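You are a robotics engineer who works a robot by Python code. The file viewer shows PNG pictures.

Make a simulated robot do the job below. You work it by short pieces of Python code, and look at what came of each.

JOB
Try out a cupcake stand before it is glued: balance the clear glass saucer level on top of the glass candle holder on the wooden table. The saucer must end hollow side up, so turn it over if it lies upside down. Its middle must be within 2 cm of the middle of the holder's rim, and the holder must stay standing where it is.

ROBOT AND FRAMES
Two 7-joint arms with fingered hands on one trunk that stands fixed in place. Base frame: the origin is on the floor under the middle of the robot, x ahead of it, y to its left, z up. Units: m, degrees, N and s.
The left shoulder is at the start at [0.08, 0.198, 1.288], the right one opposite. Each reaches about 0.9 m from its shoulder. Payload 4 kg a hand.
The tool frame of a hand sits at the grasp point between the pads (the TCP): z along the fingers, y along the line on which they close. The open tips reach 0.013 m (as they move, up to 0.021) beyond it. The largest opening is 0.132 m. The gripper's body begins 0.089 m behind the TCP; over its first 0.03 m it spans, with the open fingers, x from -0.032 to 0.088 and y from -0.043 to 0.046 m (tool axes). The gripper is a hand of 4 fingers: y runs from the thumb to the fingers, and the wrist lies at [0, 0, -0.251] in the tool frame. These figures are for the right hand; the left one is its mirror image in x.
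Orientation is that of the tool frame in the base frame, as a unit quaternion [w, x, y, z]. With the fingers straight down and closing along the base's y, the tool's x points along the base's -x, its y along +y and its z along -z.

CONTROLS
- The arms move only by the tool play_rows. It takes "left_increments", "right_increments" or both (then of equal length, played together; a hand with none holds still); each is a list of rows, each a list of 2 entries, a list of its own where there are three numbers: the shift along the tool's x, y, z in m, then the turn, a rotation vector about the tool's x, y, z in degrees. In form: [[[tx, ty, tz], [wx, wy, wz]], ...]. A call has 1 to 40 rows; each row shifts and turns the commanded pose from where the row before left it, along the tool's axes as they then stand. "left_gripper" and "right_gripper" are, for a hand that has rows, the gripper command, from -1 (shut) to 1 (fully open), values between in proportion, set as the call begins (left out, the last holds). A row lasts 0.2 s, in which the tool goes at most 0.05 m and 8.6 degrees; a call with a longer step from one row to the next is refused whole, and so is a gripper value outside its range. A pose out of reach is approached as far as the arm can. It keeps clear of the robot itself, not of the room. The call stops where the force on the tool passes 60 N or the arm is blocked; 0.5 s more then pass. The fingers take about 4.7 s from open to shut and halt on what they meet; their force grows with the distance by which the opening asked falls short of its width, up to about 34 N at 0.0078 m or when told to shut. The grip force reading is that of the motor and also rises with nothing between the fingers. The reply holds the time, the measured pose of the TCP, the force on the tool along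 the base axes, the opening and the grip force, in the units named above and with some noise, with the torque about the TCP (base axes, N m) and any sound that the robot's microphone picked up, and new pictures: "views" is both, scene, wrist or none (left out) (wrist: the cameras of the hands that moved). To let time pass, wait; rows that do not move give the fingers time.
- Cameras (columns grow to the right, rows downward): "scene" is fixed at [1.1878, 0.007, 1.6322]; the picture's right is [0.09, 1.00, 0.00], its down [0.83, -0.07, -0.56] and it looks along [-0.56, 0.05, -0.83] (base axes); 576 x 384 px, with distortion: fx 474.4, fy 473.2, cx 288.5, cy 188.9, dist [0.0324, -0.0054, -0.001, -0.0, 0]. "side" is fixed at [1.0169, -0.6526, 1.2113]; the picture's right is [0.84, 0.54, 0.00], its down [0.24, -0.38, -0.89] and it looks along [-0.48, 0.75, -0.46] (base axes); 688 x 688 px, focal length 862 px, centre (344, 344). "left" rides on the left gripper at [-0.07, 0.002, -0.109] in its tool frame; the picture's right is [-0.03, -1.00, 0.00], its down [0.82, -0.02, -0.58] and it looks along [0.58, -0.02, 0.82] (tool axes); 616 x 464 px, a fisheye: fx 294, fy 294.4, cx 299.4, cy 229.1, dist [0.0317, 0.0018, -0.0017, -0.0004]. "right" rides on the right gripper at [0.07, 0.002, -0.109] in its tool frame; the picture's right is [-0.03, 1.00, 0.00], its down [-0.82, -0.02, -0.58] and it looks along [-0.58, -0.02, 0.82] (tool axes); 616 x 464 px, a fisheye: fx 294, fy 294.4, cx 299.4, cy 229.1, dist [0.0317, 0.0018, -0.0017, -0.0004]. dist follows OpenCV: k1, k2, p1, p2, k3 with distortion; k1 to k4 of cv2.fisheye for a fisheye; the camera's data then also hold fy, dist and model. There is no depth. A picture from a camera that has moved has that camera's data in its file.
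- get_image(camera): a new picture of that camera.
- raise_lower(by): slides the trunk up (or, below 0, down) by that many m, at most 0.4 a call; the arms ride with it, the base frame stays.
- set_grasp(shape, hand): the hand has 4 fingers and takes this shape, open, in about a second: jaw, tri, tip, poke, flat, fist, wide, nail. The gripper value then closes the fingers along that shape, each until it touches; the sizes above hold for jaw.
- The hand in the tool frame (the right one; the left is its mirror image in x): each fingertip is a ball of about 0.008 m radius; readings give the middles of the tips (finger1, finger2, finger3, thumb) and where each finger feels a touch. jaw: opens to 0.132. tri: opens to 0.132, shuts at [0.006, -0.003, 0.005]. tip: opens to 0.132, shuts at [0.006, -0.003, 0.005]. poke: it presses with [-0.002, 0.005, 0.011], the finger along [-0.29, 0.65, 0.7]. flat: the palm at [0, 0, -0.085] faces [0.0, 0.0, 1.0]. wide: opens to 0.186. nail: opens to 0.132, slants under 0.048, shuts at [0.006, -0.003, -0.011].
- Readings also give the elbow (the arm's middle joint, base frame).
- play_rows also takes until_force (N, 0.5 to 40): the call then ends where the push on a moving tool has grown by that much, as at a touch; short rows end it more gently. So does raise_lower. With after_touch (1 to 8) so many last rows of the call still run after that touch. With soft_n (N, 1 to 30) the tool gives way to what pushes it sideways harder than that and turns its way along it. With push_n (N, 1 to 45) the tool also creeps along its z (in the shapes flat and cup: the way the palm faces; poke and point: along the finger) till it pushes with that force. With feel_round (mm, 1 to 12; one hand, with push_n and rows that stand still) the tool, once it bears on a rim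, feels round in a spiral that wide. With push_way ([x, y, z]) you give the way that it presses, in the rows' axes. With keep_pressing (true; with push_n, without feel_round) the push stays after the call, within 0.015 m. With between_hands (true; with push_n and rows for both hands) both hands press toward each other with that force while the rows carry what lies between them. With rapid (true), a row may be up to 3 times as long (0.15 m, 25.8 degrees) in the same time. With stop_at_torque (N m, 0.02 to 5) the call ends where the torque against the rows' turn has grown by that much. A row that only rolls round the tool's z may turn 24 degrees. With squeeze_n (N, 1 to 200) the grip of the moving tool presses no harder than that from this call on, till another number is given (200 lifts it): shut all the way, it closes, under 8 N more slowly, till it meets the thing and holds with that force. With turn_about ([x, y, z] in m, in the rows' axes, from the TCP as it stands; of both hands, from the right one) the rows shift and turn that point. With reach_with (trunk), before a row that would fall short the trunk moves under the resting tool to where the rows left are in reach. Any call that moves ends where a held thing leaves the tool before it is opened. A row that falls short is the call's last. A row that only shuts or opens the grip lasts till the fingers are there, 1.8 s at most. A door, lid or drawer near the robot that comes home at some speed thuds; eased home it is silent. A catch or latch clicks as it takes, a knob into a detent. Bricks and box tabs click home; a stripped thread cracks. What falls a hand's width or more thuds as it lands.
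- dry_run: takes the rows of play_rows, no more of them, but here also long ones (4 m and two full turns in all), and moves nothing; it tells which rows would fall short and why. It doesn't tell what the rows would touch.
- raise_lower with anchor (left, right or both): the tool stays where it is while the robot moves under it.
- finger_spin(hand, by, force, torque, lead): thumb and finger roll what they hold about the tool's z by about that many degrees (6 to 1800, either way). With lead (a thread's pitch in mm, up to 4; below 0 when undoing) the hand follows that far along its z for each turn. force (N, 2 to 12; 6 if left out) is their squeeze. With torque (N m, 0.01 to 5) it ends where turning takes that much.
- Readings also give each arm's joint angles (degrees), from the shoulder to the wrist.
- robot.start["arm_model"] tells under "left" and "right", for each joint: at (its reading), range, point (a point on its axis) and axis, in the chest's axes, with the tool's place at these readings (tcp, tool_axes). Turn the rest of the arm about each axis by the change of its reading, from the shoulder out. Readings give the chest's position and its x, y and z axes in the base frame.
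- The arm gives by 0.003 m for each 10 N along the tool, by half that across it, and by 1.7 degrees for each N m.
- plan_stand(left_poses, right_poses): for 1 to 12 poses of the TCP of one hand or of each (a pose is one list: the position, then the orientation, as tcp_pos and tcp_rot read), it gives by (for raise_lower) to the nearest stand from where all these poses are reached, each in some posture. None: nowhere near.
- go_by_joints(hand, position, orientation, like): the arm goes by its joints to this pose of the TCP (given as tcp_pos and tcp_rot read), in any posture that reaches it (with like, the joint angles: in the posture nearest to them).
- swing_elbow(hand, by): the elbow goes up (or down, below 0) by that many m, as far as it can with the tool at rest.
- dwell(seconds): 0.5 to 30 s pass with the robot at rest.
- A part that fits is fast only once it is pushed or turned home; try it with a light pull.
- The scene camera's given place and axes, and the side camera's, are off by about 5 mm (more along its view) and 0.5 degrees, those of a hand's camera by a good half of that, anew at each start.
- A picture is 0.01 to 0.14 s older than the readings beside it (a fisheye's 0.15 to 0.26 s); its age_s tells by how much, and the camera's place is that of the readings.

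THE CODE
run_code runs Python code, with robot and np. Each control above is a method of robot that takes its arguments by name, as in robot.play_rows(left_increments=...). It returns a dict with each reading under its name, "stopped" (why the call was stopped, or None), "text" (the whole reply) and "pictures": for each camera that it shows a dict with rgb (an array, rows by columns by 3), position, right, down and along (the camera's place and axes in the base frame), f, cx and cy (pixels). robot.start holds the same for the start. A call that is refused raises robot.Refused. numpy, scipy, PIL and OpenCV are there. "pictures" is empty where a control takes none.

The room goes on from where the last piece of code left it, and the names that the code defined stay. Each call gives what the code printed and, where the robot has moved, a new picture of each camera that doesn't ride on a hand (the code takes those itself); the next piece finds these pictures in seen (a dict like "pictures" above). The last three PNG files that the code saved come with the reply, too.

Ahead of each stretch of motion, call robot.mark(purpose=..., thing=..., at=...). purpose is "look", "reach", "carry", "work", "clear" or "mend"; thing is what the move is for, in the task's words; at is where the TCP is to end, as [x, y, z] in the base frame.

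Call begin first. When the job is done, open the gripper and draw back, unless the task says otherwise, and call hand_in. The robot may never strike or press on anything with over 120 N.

Request:
begin()

```text
The code runs in /workdir/runs/start0.
t: 0.0
left_tcp_pos: [0.3646, 0.475, 0.9424]
left_tcp_rot: [-0.001, 0.0, 1.0, 0.0]
left_force: [0.4, 0.2, 0.3]
left_ft_torque: [0.01, -0.01, -0.01]
left_grip_width: 0.1319
left_gripper_force: 0.0
left_shape: jaw
left_fingertips: [[-0.0177, 0.0739, 0.005], [0.0181, 0.0741, 0.0052], [0.0182, -0.0743, 0.005], [-0.018, -0.0739, 0.0053]]
left_joint angles: [44.4, -19.1, 80.9, 56.2, 105.8, 163.9, 151.5]
left_elbow: [0.161, 0.2759, 1.0807]
right_tcp_pos: [0.3731, -0.1068, 0.913]
right_tcp_rot: [0.0, 0.0, 1.0, 0.0]
right_force: [-0.5, 0.0, 0.2]
right_ft_torque: [0.01, -0.01, -0.01]
right_grip_width: 0.132
right_gripper_force: 0.0
right_shape: jaw
right_fingertips: [[0.0181, 0.0733, 0.0049], [-0.018, 0.074, 0.0054], [-0.0183, -0.0743, 0.0042], [0.0184, -0.0734, 0.005]]
right_joint angles: [-17.2, -42.1, 80.5, 79.8, 105.8, 163.9, 33.1]
right_elbow: [0.1007, -0.1895, 1.0523]
trunk travel left (down, up): [-0.697, 0.143]
chest position: [0.0019, 0.0018, 1.2878]
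chest axes: [[1.0, -0.0002, -0.0012], [0.0002, 1.0, -0.0008], [0.0012, 0.0008, 1.0]]
at 0 s; pictures: scene, side
```

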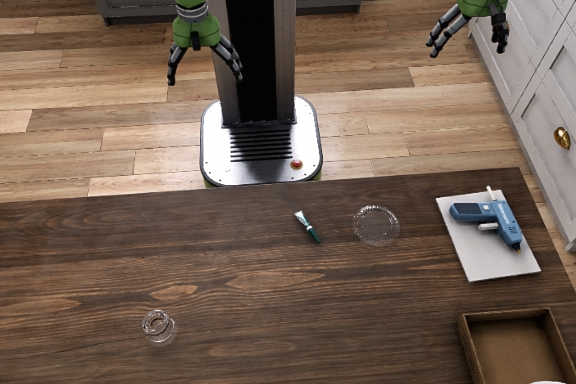

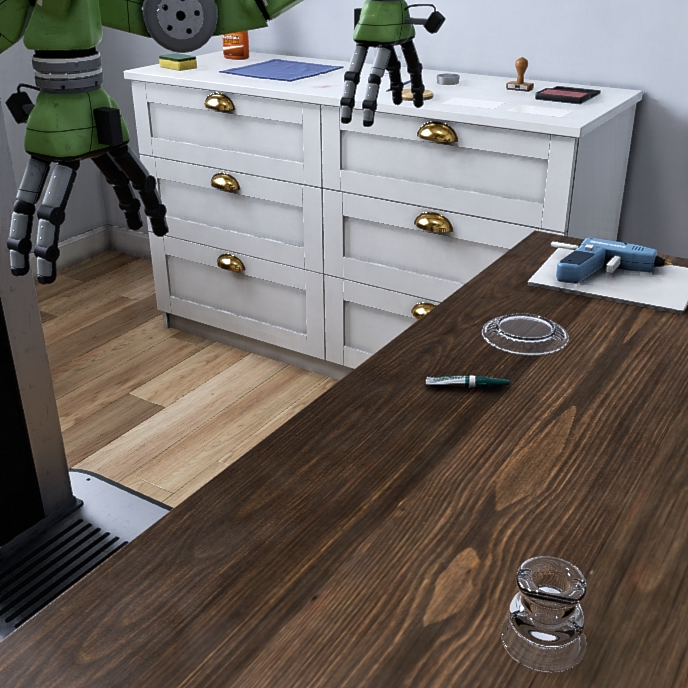

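```python
import numpy as np, cv2
from PIL import Image
print(robot.start.keys())
for k,v in robot.start['pictures'].items():
    print(k,{a:b for a,b in v.items() if a!='rgb'})
print(robot.start['arm_model'])
def crop(img,x0,y0,x1,y1,s,name):
    c=img[y0:y1,x0:x1]
    c=cv2.resize(c,None,fx=s,fy=s,interpolation=cv2.INTER_CUBIC)
    Image.fromarray(c).save(name)
P=robot.start['pictures']
crop(P['side']['rgb'],470,295,585,370,9,'a.png')
crop(P['side']['rgb'],485,540,605,685,7,'b.png')
crop(P['scene']['rgb'],340,195,415,255,12,'c.png')
```

```text
dict_keys(['stopped', 'text', 't', 'left_tcp_pos', 'left_tcp_rot', 'left_force', 'left_ft_torque', 'left_grip_width', 'left_gripper_force', 'left_shape', 'left_fingertips', 'left_joint angles', 'left_elbow', 'right_tcp_pos', 'right_tcp_rot', 'right_force', 'right_ft_torque', 'right_grip_width', 'right_gripper_force', 'right_shape', 'right_fingertips', 'right_joint angles', 'right_elbow', 'trunk travel left (down, up)', 'chest position', 'chest axes', 'pictures', 'arm_model'])
scene {'position': array([1.1878, 0.007 , 1.6322]), 'right': array([0.0851, 0.9964, 0.    ]), 'down': array([ 0.8257, -0.0706, -0.5597]), 'along': array([-0.5577,  0.0477, -0.8287]), 'f': 474.4, 'cx': 288.5, 'cy': 188.9, 'fy': 473.2, 'dist': array([ 0.0324, -0.0054, -0.001 , -0.    ,  0.    ]), 'model': 'radial', 'age_s': 0.105}
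right {'position': array([ 0.3034, -0.1059,  1.0236]), 'right': array([0.026 , 0.9997, 0.0011]), 'down': array([ 0.8165, -0.022 ,  0.5769]), 'along': array([ 0.5767, -0.0141, -0.8168]), 'f': 294.0, 'cx': 299.4, 'cy': 229.1, 'fy': 294.4, 'dist': array([ 0.0317,  0.0018, -0.0017, -0.0004]), 'model': 'fisheye', 'age_s': 0.206}
left {'position': array([0.435 , 0.4769, 1.0502]), 'right': array([ 0.0264, -0.9997,  0.0016]), 'down': array([-0.8162, -0.0206,  0.5774]), 'along': array([-0.5771, -0.0165, -0.8164]), 'f': 294.0, 'cx': 299.4, 'cy': 229.1, 'fy': 294.4, 'dist': array([ 0.0317,  0.0018, -0.0017, -0.0004]), 'model': 'fisheye', 'age_s': 0.252}
side {'position': array([ 1.0169, -0.6526,  1.2113]), 'right': array([0.8438, 0.5367, 0.    ]), 'down': array([ 0.2442, -0.384 , -0.8905]), 'along': array([-0.4779,  0.7513, -0.455 ]), 'f': 862.0, 'cx': 344.0, 'cy': 344.0, 'age_s': 0.064}
{'left': {'at': [44.37, -19.11, 80.92, 56.25, 105.83, 163.87, 151.45], 'range': [[-107.0, 107.0], [-66.0, 124.0], [-26.0, 95.0], [2.0, 147.0], [-164.0, 164.0], [-164.0, 164.0], [-172.0, 172.0]], 'point': [[0.0783, 0.1964, 0.1004], [0.0784, 0.1965, 0.0004], [0.0393, 0.1582, -0.1584], [0.1573, 0.2736, -0.2057], [0.231, 0.3457, -0.1915], [0.3618, 0.4737, -0.0936], [0.3619, 0.4737, -0.1636]], 'axis': [[-0.0012, -0.0008, 1.0], [0.6992, -0.7149, 0.0003], [0.6992, -0.7149, 0.0003], [0.6992, -0.7149, 0.0003], [-0.6303, -0.6167, -0.4716], [-0.7614, -0.4142, 0.4987], [-0.0015, -0.0008, 1.0]], 'slides': [False, False, False, False, False, False, False], 'tcp': [0.3622, 0.4739, -0.345], 'tool_axes': [[-1.0, 0.0001, -0.0015], [0.0001, 1.0, 0.0008], [0.0015, 0.0008, -1.0]]}, 'right': {'at': [-17.21, -42.12, 80.46, 79.76, 105.84, 163.87, 33.06], 'range': [[-107.0, 107.0], [-66.0, 124.0], [-26.0, 95.0], [2.0, 147.0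], [-164.0, 164.0], [-164.0, 164.0], [-172.0, 172.0]], 'point': [[0.0783, -0.1986, 0.1001], [0.0784, -0.1985, 0.0001], [-0.029, -0.2318, -0.1246], [0.0976, -0.1925, -0.2338], [0.1961, -0.162, -0.2195], [0.3708, -0.1079, -0.1215], [0.3709, -0.1078, -0.1915]], 'axis': [[0.0012, 0.0008, -1.0], [0.2958, -0.9552, -0.0004], [0.2958, -0.9552, -0.0004], [0.2958, -0.9552, -0.0004], [0.8421, 0.2606, 0.4721], [0.7269, 0.4727, -0.4981], [0.002, 0.0013, -1.0]], 'slides': [False, False, False, False, False, False, False], 'tcp': [0.3713, -0.1076, -0.3729], 'tool_axes': [[-1.0, 0.0005, -0.002], [0.0005, 1.0, 0.0013], [0.002, 0.0013, -1.0]]}}
at 0 s; pictures: a.png, b.png, c.png
```

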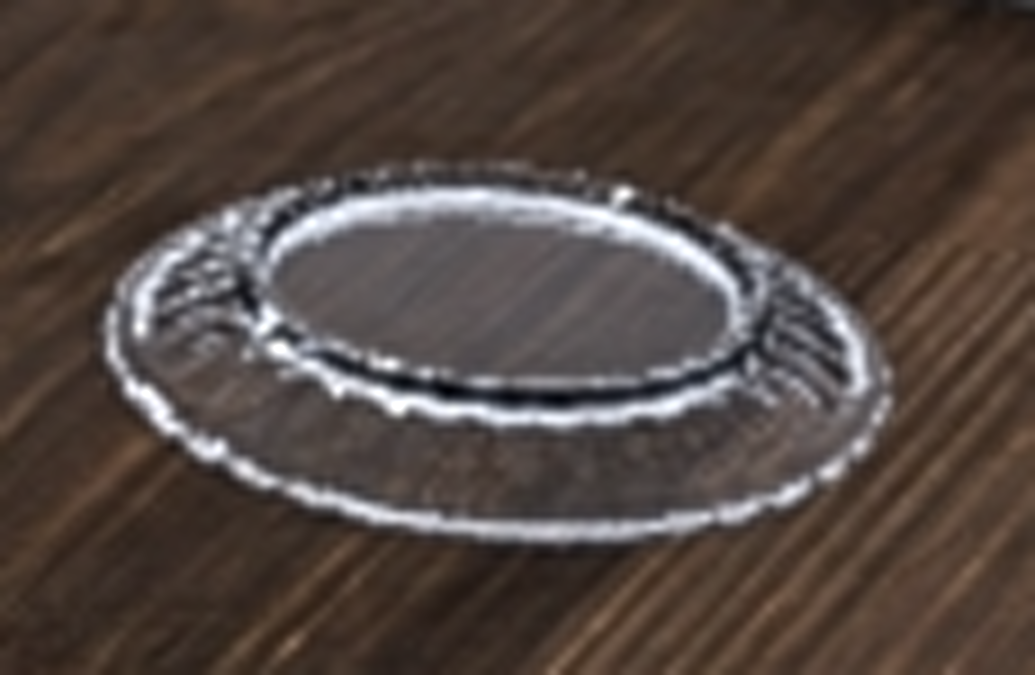

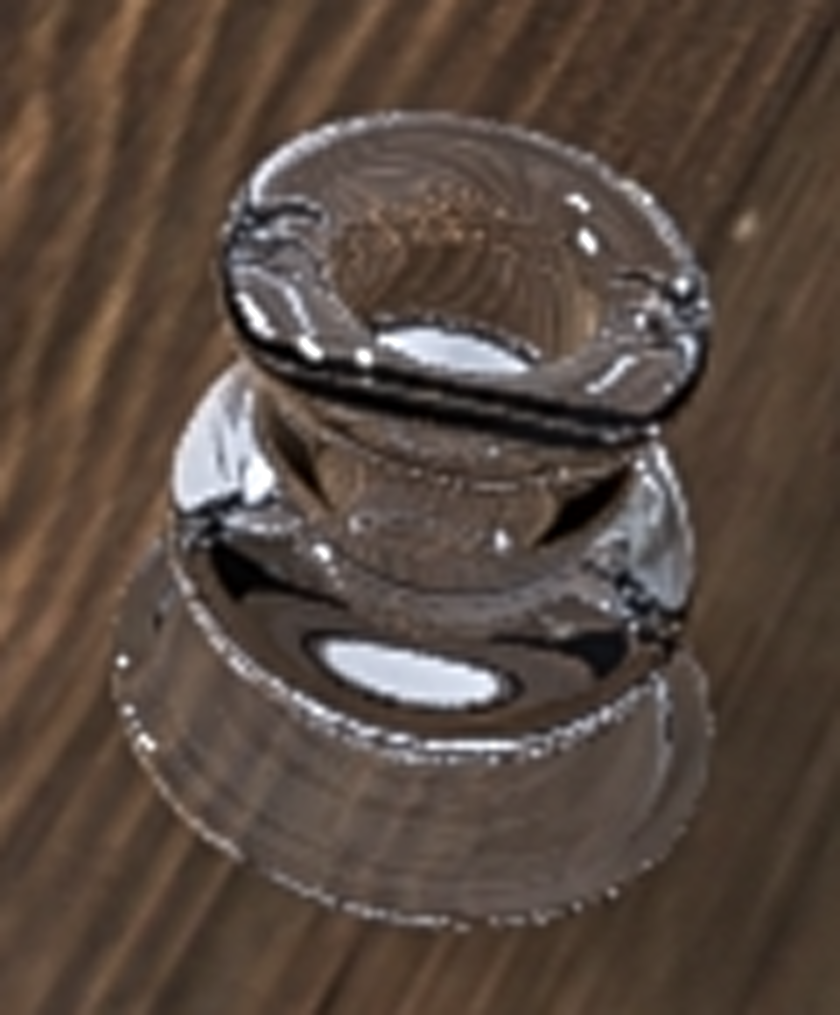

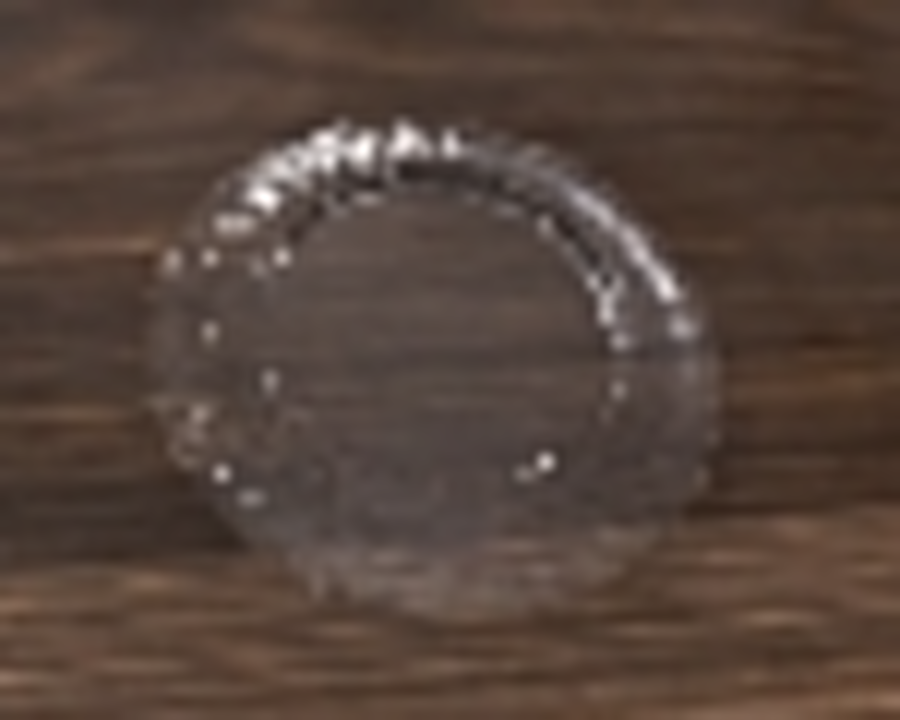

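```python
from scipy.spatial.transform import Rotation as R
from scipy.optimize import least_squares
def getimg(cam):
    r=robot.get_image(camera=cam)
    return r['pictures'][cam]
def avgimg(cam,n=8):
    ps=[getimg(cam) for i in range(n)]
    p=dict(ps[-1]); p['rgb']=np.clip(np.mean([q['rgb'].astype(float) for q in ps],0)+.5,0,255).astype(np.uint8)
    return p
def K(c): return np.array([[c['f'],0,c['cx']],[0,c.get('fy',c['f']),c['cy']],[0,0,1.]])
def Rc(c): return np.array([c['right'],c['down'],c['along']])
def proj(c,X):
    X=np.atleast_2d(np.array(X,float)); Y=(X-c['position'])@Rc(c).T
    m=c.get('model')
    if m=='fisheye':
        r=np.hypot(Y[:,0],Y[:,1]); th=np.arctan2(r,Y[:,2]); k=c['dist']
        td=th*(1+k[0]*th**2+k[1]*th**4+k[2]*th**6+k[3]*th**8)
        s=td/np.maximum(r,1e-12)
        return np.c_[c['f']*Y[:,0]*s+c['cx'],c['fy']*Y[:,1]*s+c['cy']]
    d=np.array(c.get('dist',np.zeros(5)),float)
    return cv2.projectPoints(Y.reshape(-1,1,3),np.zeros(3),np.zeros(3),K(c),d)[0].reshape(-1,2)
def ray(c,uv):
    uv=np.atleast_2d(np.array(uv,float))
    if c.get('model')=='fisheye':
        x=(uv[:,0]-c['cx'])/c['f']; y=(uv[:,1]-c['cy'])/c['fy']; td=np.hypot(x,y); th=td.copy(); k=c['dist']
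        for i in range(20): th=td/(1+k[0]*th**2+k[1]*th**4+k[2]*th**6+k[3]*th**8)
        s=np.sin(th)/np.maximum(td,1e-12)
        v=np.c_[x*s,y*s,np.cos(th)]
    else:
        n=cv2.undistortPoints(uv.reshape(-1,1,2),K(c),np.array(c.get('dist',np.zeros(5)),float)).reshape(-1,2)
        v=np.c_[n,np.ones(len(n))]
    v=v@Rc(c); return v/np.linalg.norm(v,axis=1)[:,None]
def onz(c,uv,z):
    v=ray(c,uv); t=(z-c['position'][2])/v[:,2]; return c['position']+v*t[:,None]
def tri(obs):
    A=np.zeros((3,3));b=np.zeros(3)
    for c,uv in obs:
        v=ray(c,uv)[0];M=np.eye(3)-np.outer(v,v);A+=M;b+=M@c['position']
    X=np.linalg.solve(A,b)
    return X,[ (proj(c,X)[0]-uv).round(1) for c,uv in obs]
S0=avgimg('scene',12); D0=avgimg('side',12)
L0=avgimg('left',4); R0=avgimg('right',4)
Image.fromarray(np.hstack([L0['rgb'],R0['rgb']])).save('a.png')
crop(S0['rgb'],270,155,576,300,5,'b.png')
crop(D0['rgb'],400,220,688,410,5,'c.png')
```

```text
at 0 s; pictures: a.png, b.png, c.png
```

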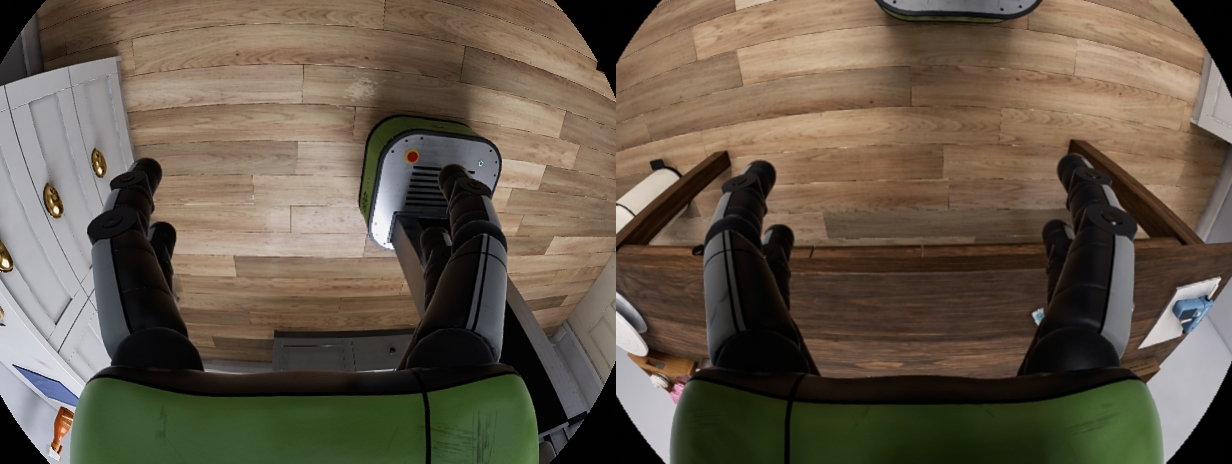

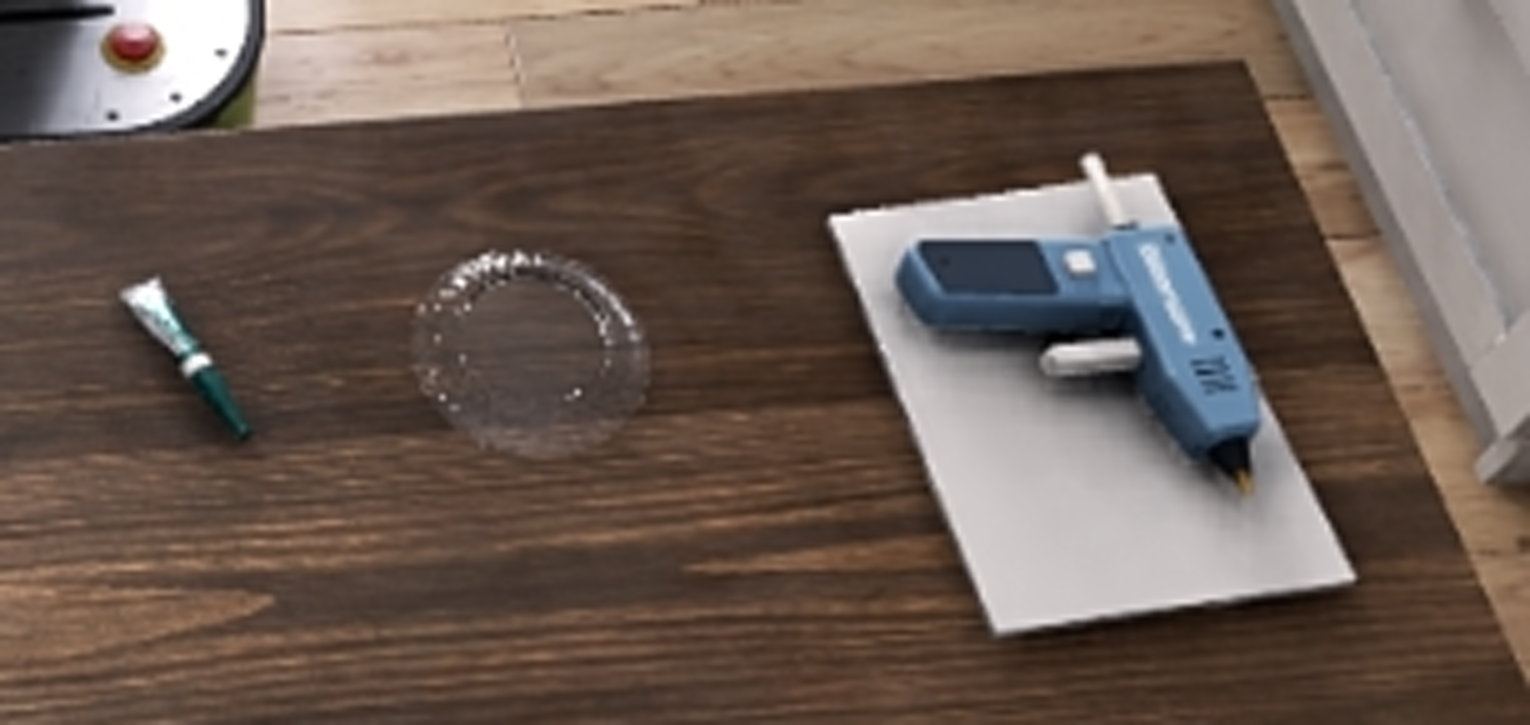

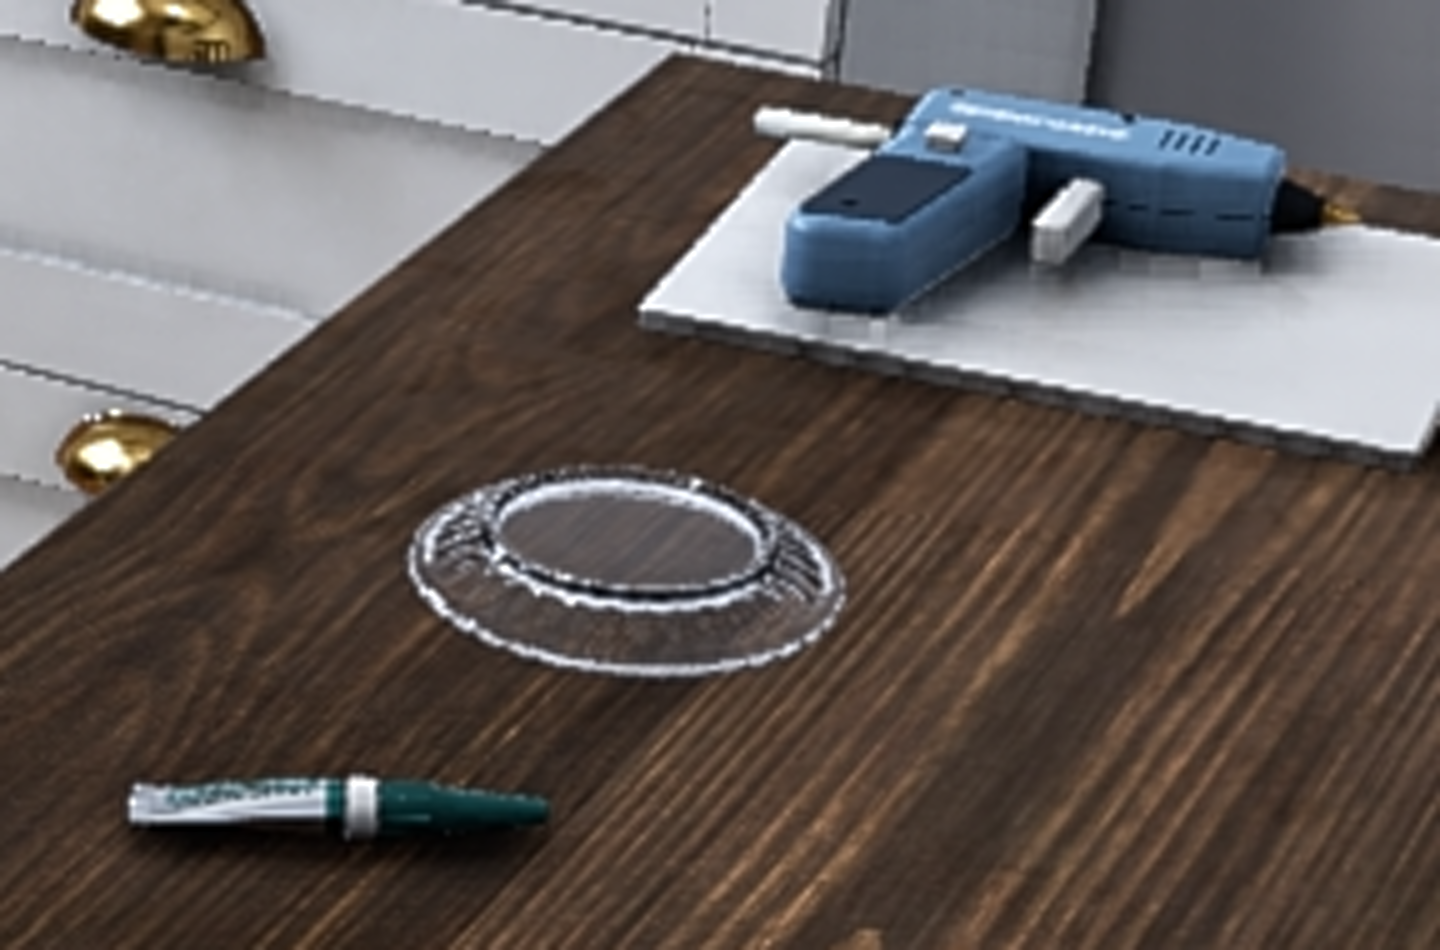

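```python
def cc(x0,y0,s): return lambda x,y: np.array([x0+(x+.5)/s-.5,y0+(y+.5)/s-.5])
a=cc(270,155,5); b=cc(400,220,5)
for n,p,q in [('tablecorner',a(1243,60),b(672,52)),('tile1',a(829,217),b(640,308)),('tile2',a(996,633),b(1415,452)),('tubetip',a(247,437),b(549,810)),('ring',a(196,364),b(362,795)),('gluetip',a(1248,492),b(1360,215)),('stick',a(1089,157),b(757,120))]:
    print(n,tri([(S0,p),(D0,q)]))
crop(S0['rgb'],125,295,195,360,14,'a.png')
crop(D0['rgb'],485,540,605,685,7,'b.png')
crop(D0['rgb'],470,295,585,370,10,'c.png')
```

```text
tablecorner (array([0.58181397, 0.5846016 , 0.75760066]), [array([-0. , -0.4]), array([0.4, 0.3])])
tile1 (array([0.6541912 , 0.37333252, 0.76337038]), [array([ 0. , -0.1]), array([ 0., -0.])])
tile2 (array([0.8504334 , 0.38691491, 0.76485595]), [array([0.1, 0.2]), array([-0.3, -0.3])])
tubetip (array([0.73951928, 0.10826199, 0.76266083]), [array([ 0., -0.]), array([ 0., -0.])])
ring (array([0.70429041, 0.09101709, 0.76388521]), [array([0., 0.]), array([-0.1, -0.1])])
gluetip (array([0.80757997, 0.49478402, 0.78239487]), [array([0.1, 0.4]), array([-0.5, -0.4])])
stick (array([0.64284868, 0.48634527, 0.77875643]), [array([ 0., -0.]), array([-0. , -0.1])])
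at 0 s; pictures: a.png, b.png, c.png
```

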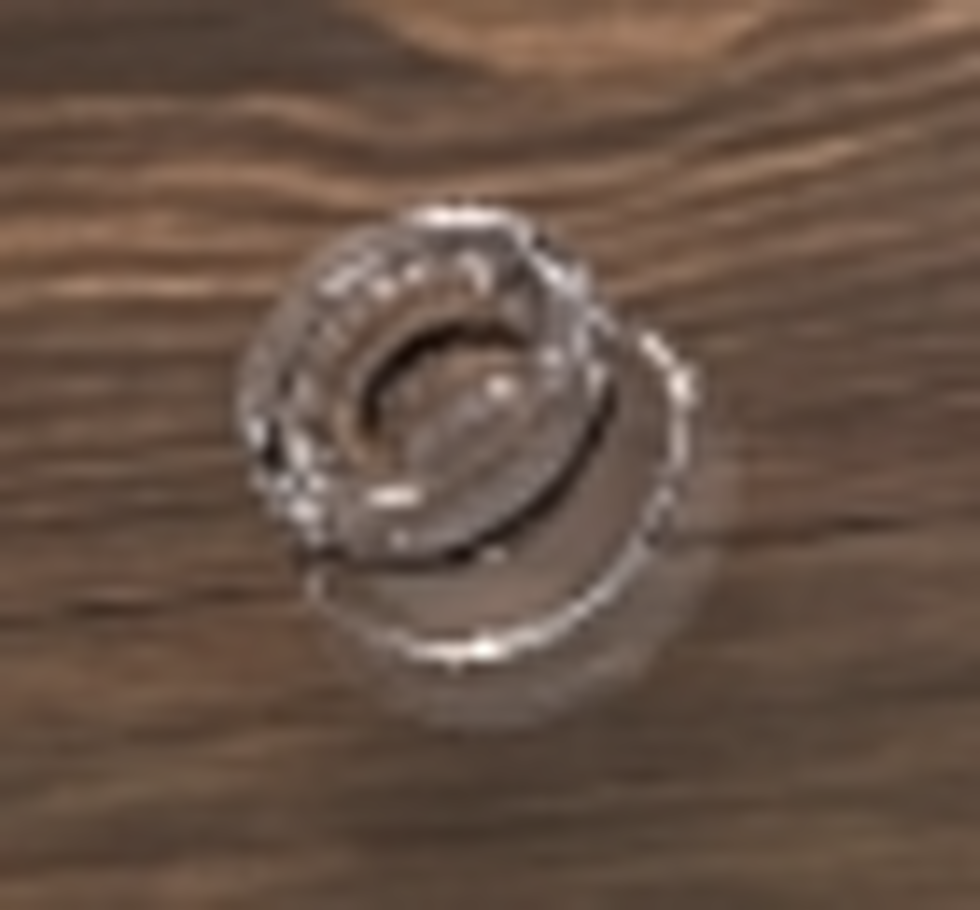

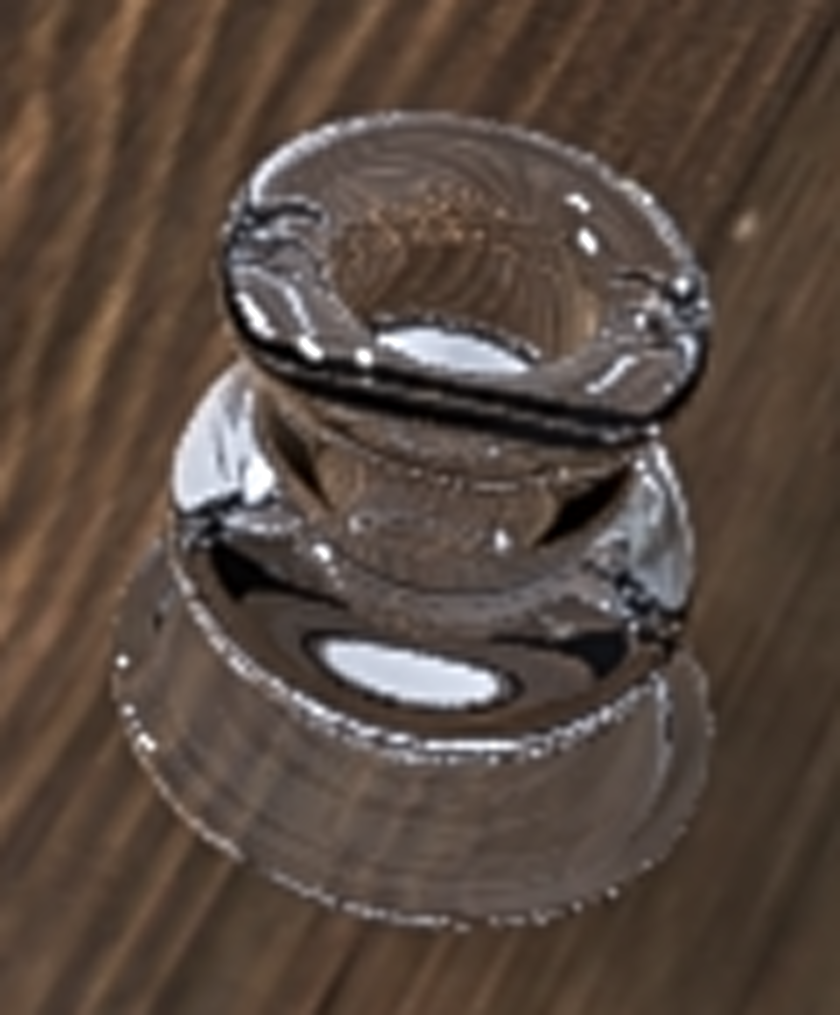

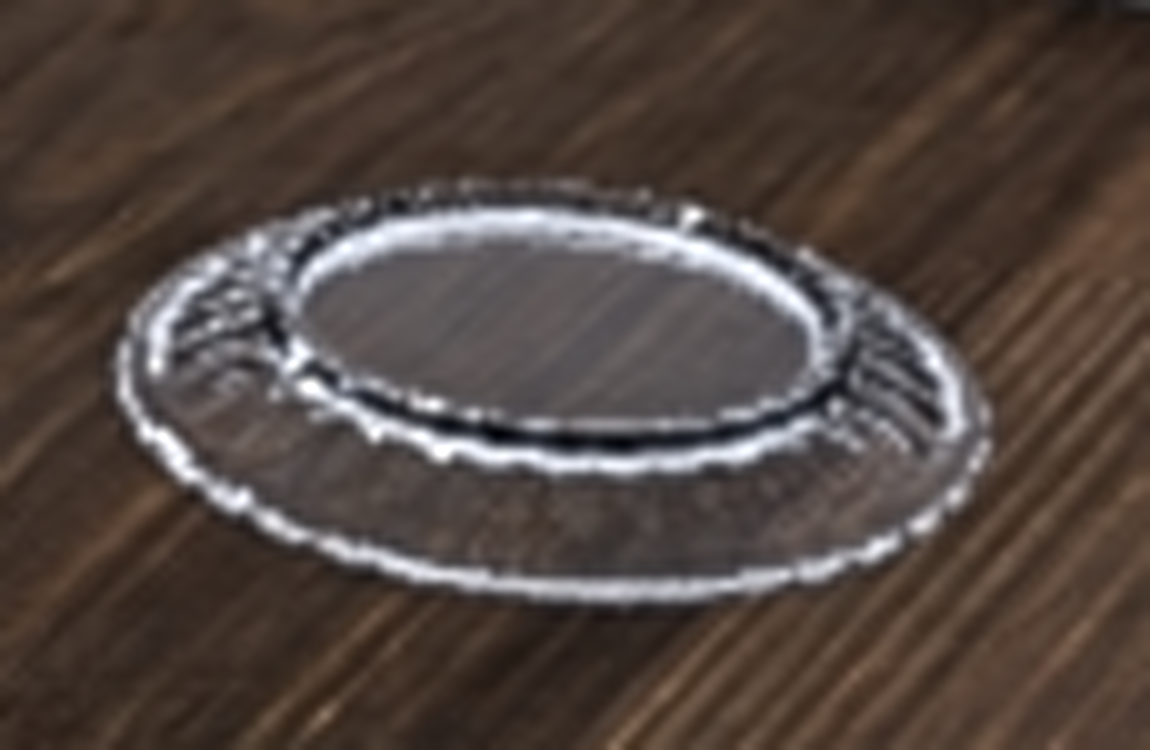

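```python
def fitcirc(obs,x0,fix=None):
    def res(p):
        p=np.array(p)
        if fix:
            for k,v in fix.items(): p[k]=v
        out=[]
        for c,uv in obs:
            X=onz(c,uv,p[2]); out+=list(np.hypot(X[:,0]-p[0],X[:,1]-p[1])-p[3])
        return np.array(out)
    s=least_squares(res,x0); p=s.x
    if fix:
        for k,v in fix.items(): p[k]=v
    return p.round(4), np.abs(s.fun).max().round(4)
d=cc(470,295,10); s=cc(340,195,12)
rimD=np.array([d(*p) for p in [(114,365),(135,430),(180,480),(270,535),(400,578),(520,600),(640,605),(760,595),(880,560),(950,515),(990,440),(975,385),(135,305),(190,265)]])
rimS=np.array([s(*p) for p in [(146,340),(165,440),(230,530),(330,595),(470,618),(600,580),(690,495),(722,390),(690,290),(600,185),(500,135),(400,120),(290,140),(200,205),(160,270)]])
print('rim',fitcirc([(D0,rimD),(S0,rimS)],[.7,.24,.76,.055]))
print('rim side only',fitcirc([(D0,rimD)],[.7,.24,.76,.055],{2:.759}))
print('rim scene only',fitcirc([(S0,rimS)],[.7,.24,.76,.055],{2:.759}))
footD=np.array([d(*p) for p in [(283,310),(310,365),(400,405),(500,432),(620,440),(740,425),(820,392),(845,340),(800,275),(700,222),(540,200),(400,212),(315,250)]])
p,_=fitcirc([(D0,rimD)],[.7,.24,.76,.055],{2:.759})
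print('foot',fitcirc([(D0,footD)],[.7,.24,.77,.035],{0:p[0],1:p[1]}))
d=cc(485,540,7); s=cc(125,295,14)
hbD=np.array([d(*p) for p in [(110,660),(135,750),(200,830),(300,895),(420,925),(540,915),(640,870),(700,800),(715,730),(125,590)]])
hbS=np.array([s(*p) for p in [(320,660),(400,715),(500,732),(600,705),(690,630),(735,540),(735,460)]])
print('hbase',fitcirc([(D0,hbD),(S0,hbS)],[.85,-.24,.76,.03]))
print('hbase side',fitcirc([(D0,hbD)],[.85,-.24,.76,.03],{2:.759}))
print('hbase scene',fitcirc([(S0,hbS)],[.85,-.24,.76,.03],{2:.759}))
htD=np.array([d(*p) for p in [(220,260),(245,180),(310,128),(410,110),(520,125),(620,172),(690,245),(712,320),(680,405),(250,350)]])
htS=np.array([s(*p) for p in [(238,410),(270,315),(350,235),(450,203),(540,230),(600,310),(612,390),(560,490),(470,550),(380,568),(300,540),(255,480)]])
print('htop',fitcirc([(D0,htD),(S0,htS)],[.85,-.24,.82,.025]))
# table edge
for uv in [(0,202),(200,189),(330,180),(518,167)]:
    print(onz(S0,uv,.758))
for uv in [(0,642),(200,490),(400,334),(534,230)]:
    print(onz(D0,uv,.758))
print('tube',onz(S0,[a(120,292),a(160,278),a(247,437)],.762))
print('tile',onz(S0,[a(829,217),a(996,633),a(1356,577),a(1155,175)],.764))
print('tray',onz(S0,[(461,314),(549,308),(483,383)],.80))
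```

```text
rim (array([0.7061, 0.2328, 0.7566, 0.0508]), np.float64(0.0017))
rim side only (array([0.7079, 0.2288, 0.759 , 0.0512]), np.float64(0.001))
rim scene only (array([0.707 , 0.2322, 0.759 , 0.0502]), np.float64(0.0007))
foot (array([0.7079, 0.2288, 0.77  , 0.0326]), np.float64(0.0015))
hbase (array([ 0.8955, -0.204 ,  0.7528,  0.0288]), np.float64(0.0021))
hbase side (array([ 0.8977, -0.2095,  0.759 ,  0.0291]), np.float64(0.0006))
hbase scene (array([ 0.8955, -0.2026,  0.759 ,  0.029 ]), np.float64(0.0005))
htop (array([ 0.8952, -0.2034,  0.8073,  0.0231]), np.float64(0.0015))
[[ 0.58101177 -0.56627855  0.758     ]]
[[ 0.58306532 -0.13854181  0.758     ]]
[[0.58328594 0.15248802 0.758     ]]
[[0.58413745 0.58330477 0.758     ]]
[[ 0.58299381 -0.41231865  0.758     ]]
[[ 0.58479635 -0.2062018   0.758     ]]
[[0.58271806 0.15336682 0.758     ]]
[[0.58110619 0.58456237 0.758     ]]
tube [[0.66526874 0.06264683 0.762     ]
 [0.6597247  0.08041183 0.762     ]
 [0.73918845 0.10833899 0.762     ]]
tile [[0.65464854 0.37305996 0.764     ]
 [0.84958758 0.38737073 0.764     ]
 [0.83790148 0.5340006  0.764     ]
 [0.64518551 0.52012014 0.764     ]]
tray [[0.92369306 0.33902366 0.8       ]
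 [0.92526547 0.49824549 0.8       ]
 [1.04024956 0.34082187 0.8       ]]
at 0 s; pictures: none, as the robot has not moved
```

```python
AM=robot.start['arm_model']
def fk(h,q,chest):
    m=AM[h]; T=np.eye(4); pts=[]
    for i in range(7):
        p=np.array(m['point'][i]); ax=np.array(m['axis'][i]); ax/=np.linalg.norm(ax)
        pts.append(T[:3,:3]@p+T[:3,3])
        Ri=R.from_rotvec(ax*np.radians(q[i]-m['at'][i])).as_matrix()
        Ti=np.eye(4);Ti[:3,:3]=Ri;Ti[:3,3]=p-Ri@p
        T=T@Ti
    tcp=T[:3,:3]@np.array(m['tcp'])+T[:3,3]
    Rt=T[:3,:3]@np.array(m['tool_axes']).T
    return tcp+chest,Rt,np.array(pts)+chest
def ik(h,p,Rm,chest,q0):
    rg=np.array(AM[h]['range'])
    q0=np.clip(q0,rg[:,0]+1e-3,rg[:,1]-1e-3)
    def res(q):
        t,Rt,_=fk(h,q,chest)
        return np.r_[(t-p)*100,R.from_matrix(Rt@Rm.T).as_rotvec()*20,(q-q0)*1e-3]
    s=least_squares(res,q0,bounds=(rg[:,0],rg[:,1]))
    return s.x,np.linalg.norm(s.fun[:6])
def q2R(q): return R.from_quat([q[1],q[2],q[3],q[0]]).as_matrix()
def R2q(M):
    q=R.from_matrix(M).as_quat(); return [float(q[3]),float(q[0]),float(q[1]),float(q[2])]
def Rz(a): return R.from_euler('z',a,degrees=True).as_matrix()
def Ry(a): return R.from_euler('y',a,degrees=True).as_matrix()
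def Rx(a): return R.from_euler('x',a,degrees=True).as_matrix()
Rdown=np.diag([-1.,1,-1])
# horizontal hand pointing +x, tool y up ; roll about tool z
Rh=np.array([[0,0,1.],[1,0,0],[0,1,0]])
def Rhand(yaw,up,roll): return Rz(yaw)@Ry(-up)@Rh@Rz(roll)
np.set_printoptions(precision=4,suppress=True,linewidth=160)
rng=np.random.default_rng(0)
for zc in [1.05,0.99]:
  chest=np.array([0.002,0.002,zc])
  for name,p,Rm in [('pick yup',[.56,.17,.762],Rhand(0,28,0)),('pick ydown',[.56,.17,.762],Rhand(0,28,180)),('place ydown',[.853,-.204,.822],Rhand(0,-30,180)),('place yup',[.853,-.204,.822],Rhand(0,-30,0))]:
    sols=[]
    for k in range(8):
        q0=np.r_[0,0,50,60,rng.uniform(-150,150,3)]
        q,e=ik('right',np.array(p),Rm,chest,q0)
        if e<.05 and not any(np.abs(q-s).max()<40 for s in sols): sols.append(q)
    print(zc,name,[s.round(0) for s in sols])
for y1 in [.17,.23]:
  for roll in [0,180]:
    print(y1,roll,robot.plan_stand(right_poses=[[.56,y1,.762]+R2q(Rhand(0,28,roll)),[.853,-.204,.822]+R2q(Rhand(0,-30,roll+180))])['text'])
```

```text
1.05 pick yup [array([-55.,  17.,  13.,  44.,  27.,  82., -81.]), array([ -55.,   17.,   12.,   45., -106.,  -81.,  146.])]
1.05 pick ydown [array([-55.,  15.,  18.,  40.,  27.,  82., 100.]), array([ -55.,   16.,   15.,   43., -106.,  -82.,  -34.])]
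1.05 place ydown [array([   1.,   33.,   30.,   49.,   17.,  -61., -165.])]
1.05 place yup [array([  1.,  29.,  65.,   2.,  12., -42.,   9.]), array([  1.,  35.,  25.,  53., 164.,  62., 162.]), array([  1.,  35.,  26.,  52.,  18., -62.,  16.])]
0.99 pick yup [array([ -55.,   10.,   20.,   57., -104.,  -72.,  131.]), array([-55.,   8.,  25.,  52.,  35.,  73., -88.])]
0.99 pick ydown [array([-55.,   4.,  36.,  42.,  33.,  75.,  94.]), array([ -55.,    7.,   28.,   49., -105.,  -74.,  -46.])]
0.99 place ydown [array([   1.,   32.,   50.,   31.,   18.,  -62., -164.]), array([  1.,  38.,  29.,  52., 161.,  70., -20.])]
0.99 place yup [array([  1.,  32.,  50.,  32.,  18., -63.,  16.]), array([  1.,  37.,  31.,  51., 162.,  70., 160.])]
0.17 0 by: -0.4
0.17 180 by: -0.4
0.23 0 by: -0.5
0.23 180 by: -0.5
at 0 s; pictures: scene, side
```

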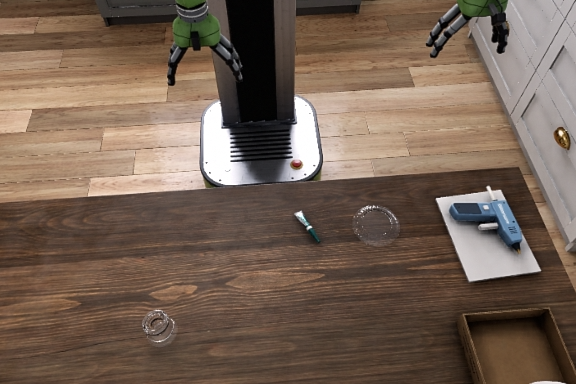

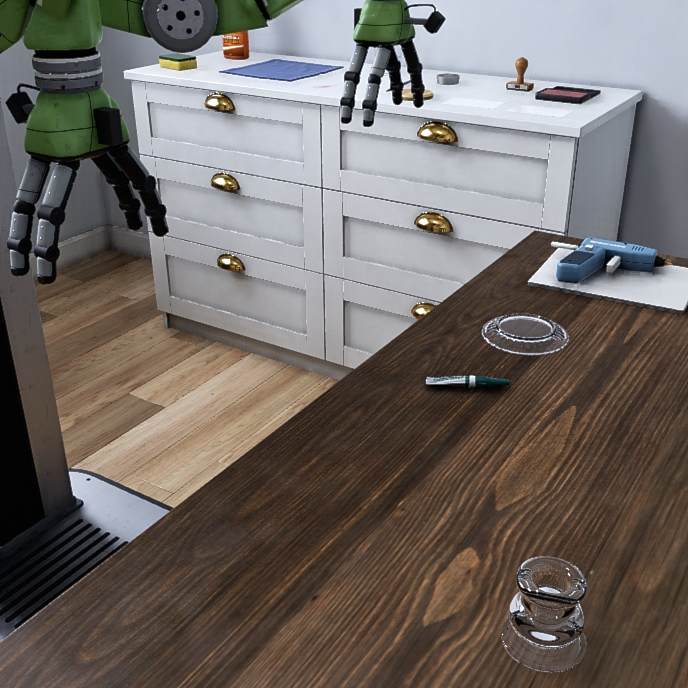

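```python
for y1 in [.13,.15,.17,.2]:
  for yaw in [0,10,20]:
    print(y1,yaw,[robot.plan_stand(right_poses=[[.56,y1,.762]+R2q(Rhand(yaw,up,0))])['text'] for up in (20,25,30)])
for yaw in [0,15]:
  print('place',[robot.plan_stand(right_poses=[[.853,-.204,.822]+R2q(Rhand(yaw,-up,180))])['text'] for up in (20,25,30,35)])
for tilt in [10,20,30]:
  print('left',tilt,robot.plan_stand(left_poses=[[.765,.26,.775]+R2q(Rz(30)@Ry(-tilt)@Rdown),[.66,.2,.775]+R2q(Rz(30)@Ry(-tilt)@Rdown)])['text'])
crop(D0['rgb'],0,40,220,300,4,'a.png')
crop(R0['rgb'],0,120,616,400,2,'b.png')
```

```text
0.13 0 ['by: -0.3', 'by: -0.4', 'by: -0.4']
0.13 10 ['by: -0.3', 'by: -0.3', 'by: -0.4']
0.13 20 ['by: -0.3', 'by: -0.3', 'by: -0.3']
0.15 0 ['by: -0.4', 'by: -0.4', 'by: -0.4']
0.15 10 ['by: -0.3', 'by: -0.3', 'by: -0.4']
0.15 20 ['by: -0.3', 'by: -0.3', 'by: -0.4']
0.17 0 ['by: -0.4', 'by: -0.4', 'by: -0.4']
0.17 10 ['by: -0.3', 'by: -0.4', 'by: -0.4']
0.17 20 ['by: -0.3', 'by: -0.3', 'by: -0.4']
0.2 0 ['by: -0.4', 'by: -0.5', 'by: -0.5']
0.2 10 ['by: -0.4', 'by: -0.4', 'by: -0.4']
0.2 20 ['by: -0.3', 'by: -0.4', 'by: -0.4']
place ['by: -0.4', 'by: -0.3', 'by: -0.3', 'by: -0.3']
place ['by: -0.4', 'by: -0.3', 'by: -0.3', 'by: -0.3']
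left 10 by: None
left 20 by: -0.3
left 30 by: -0.3
at 0 s; pictures: scene, side, a.png, b.png
```

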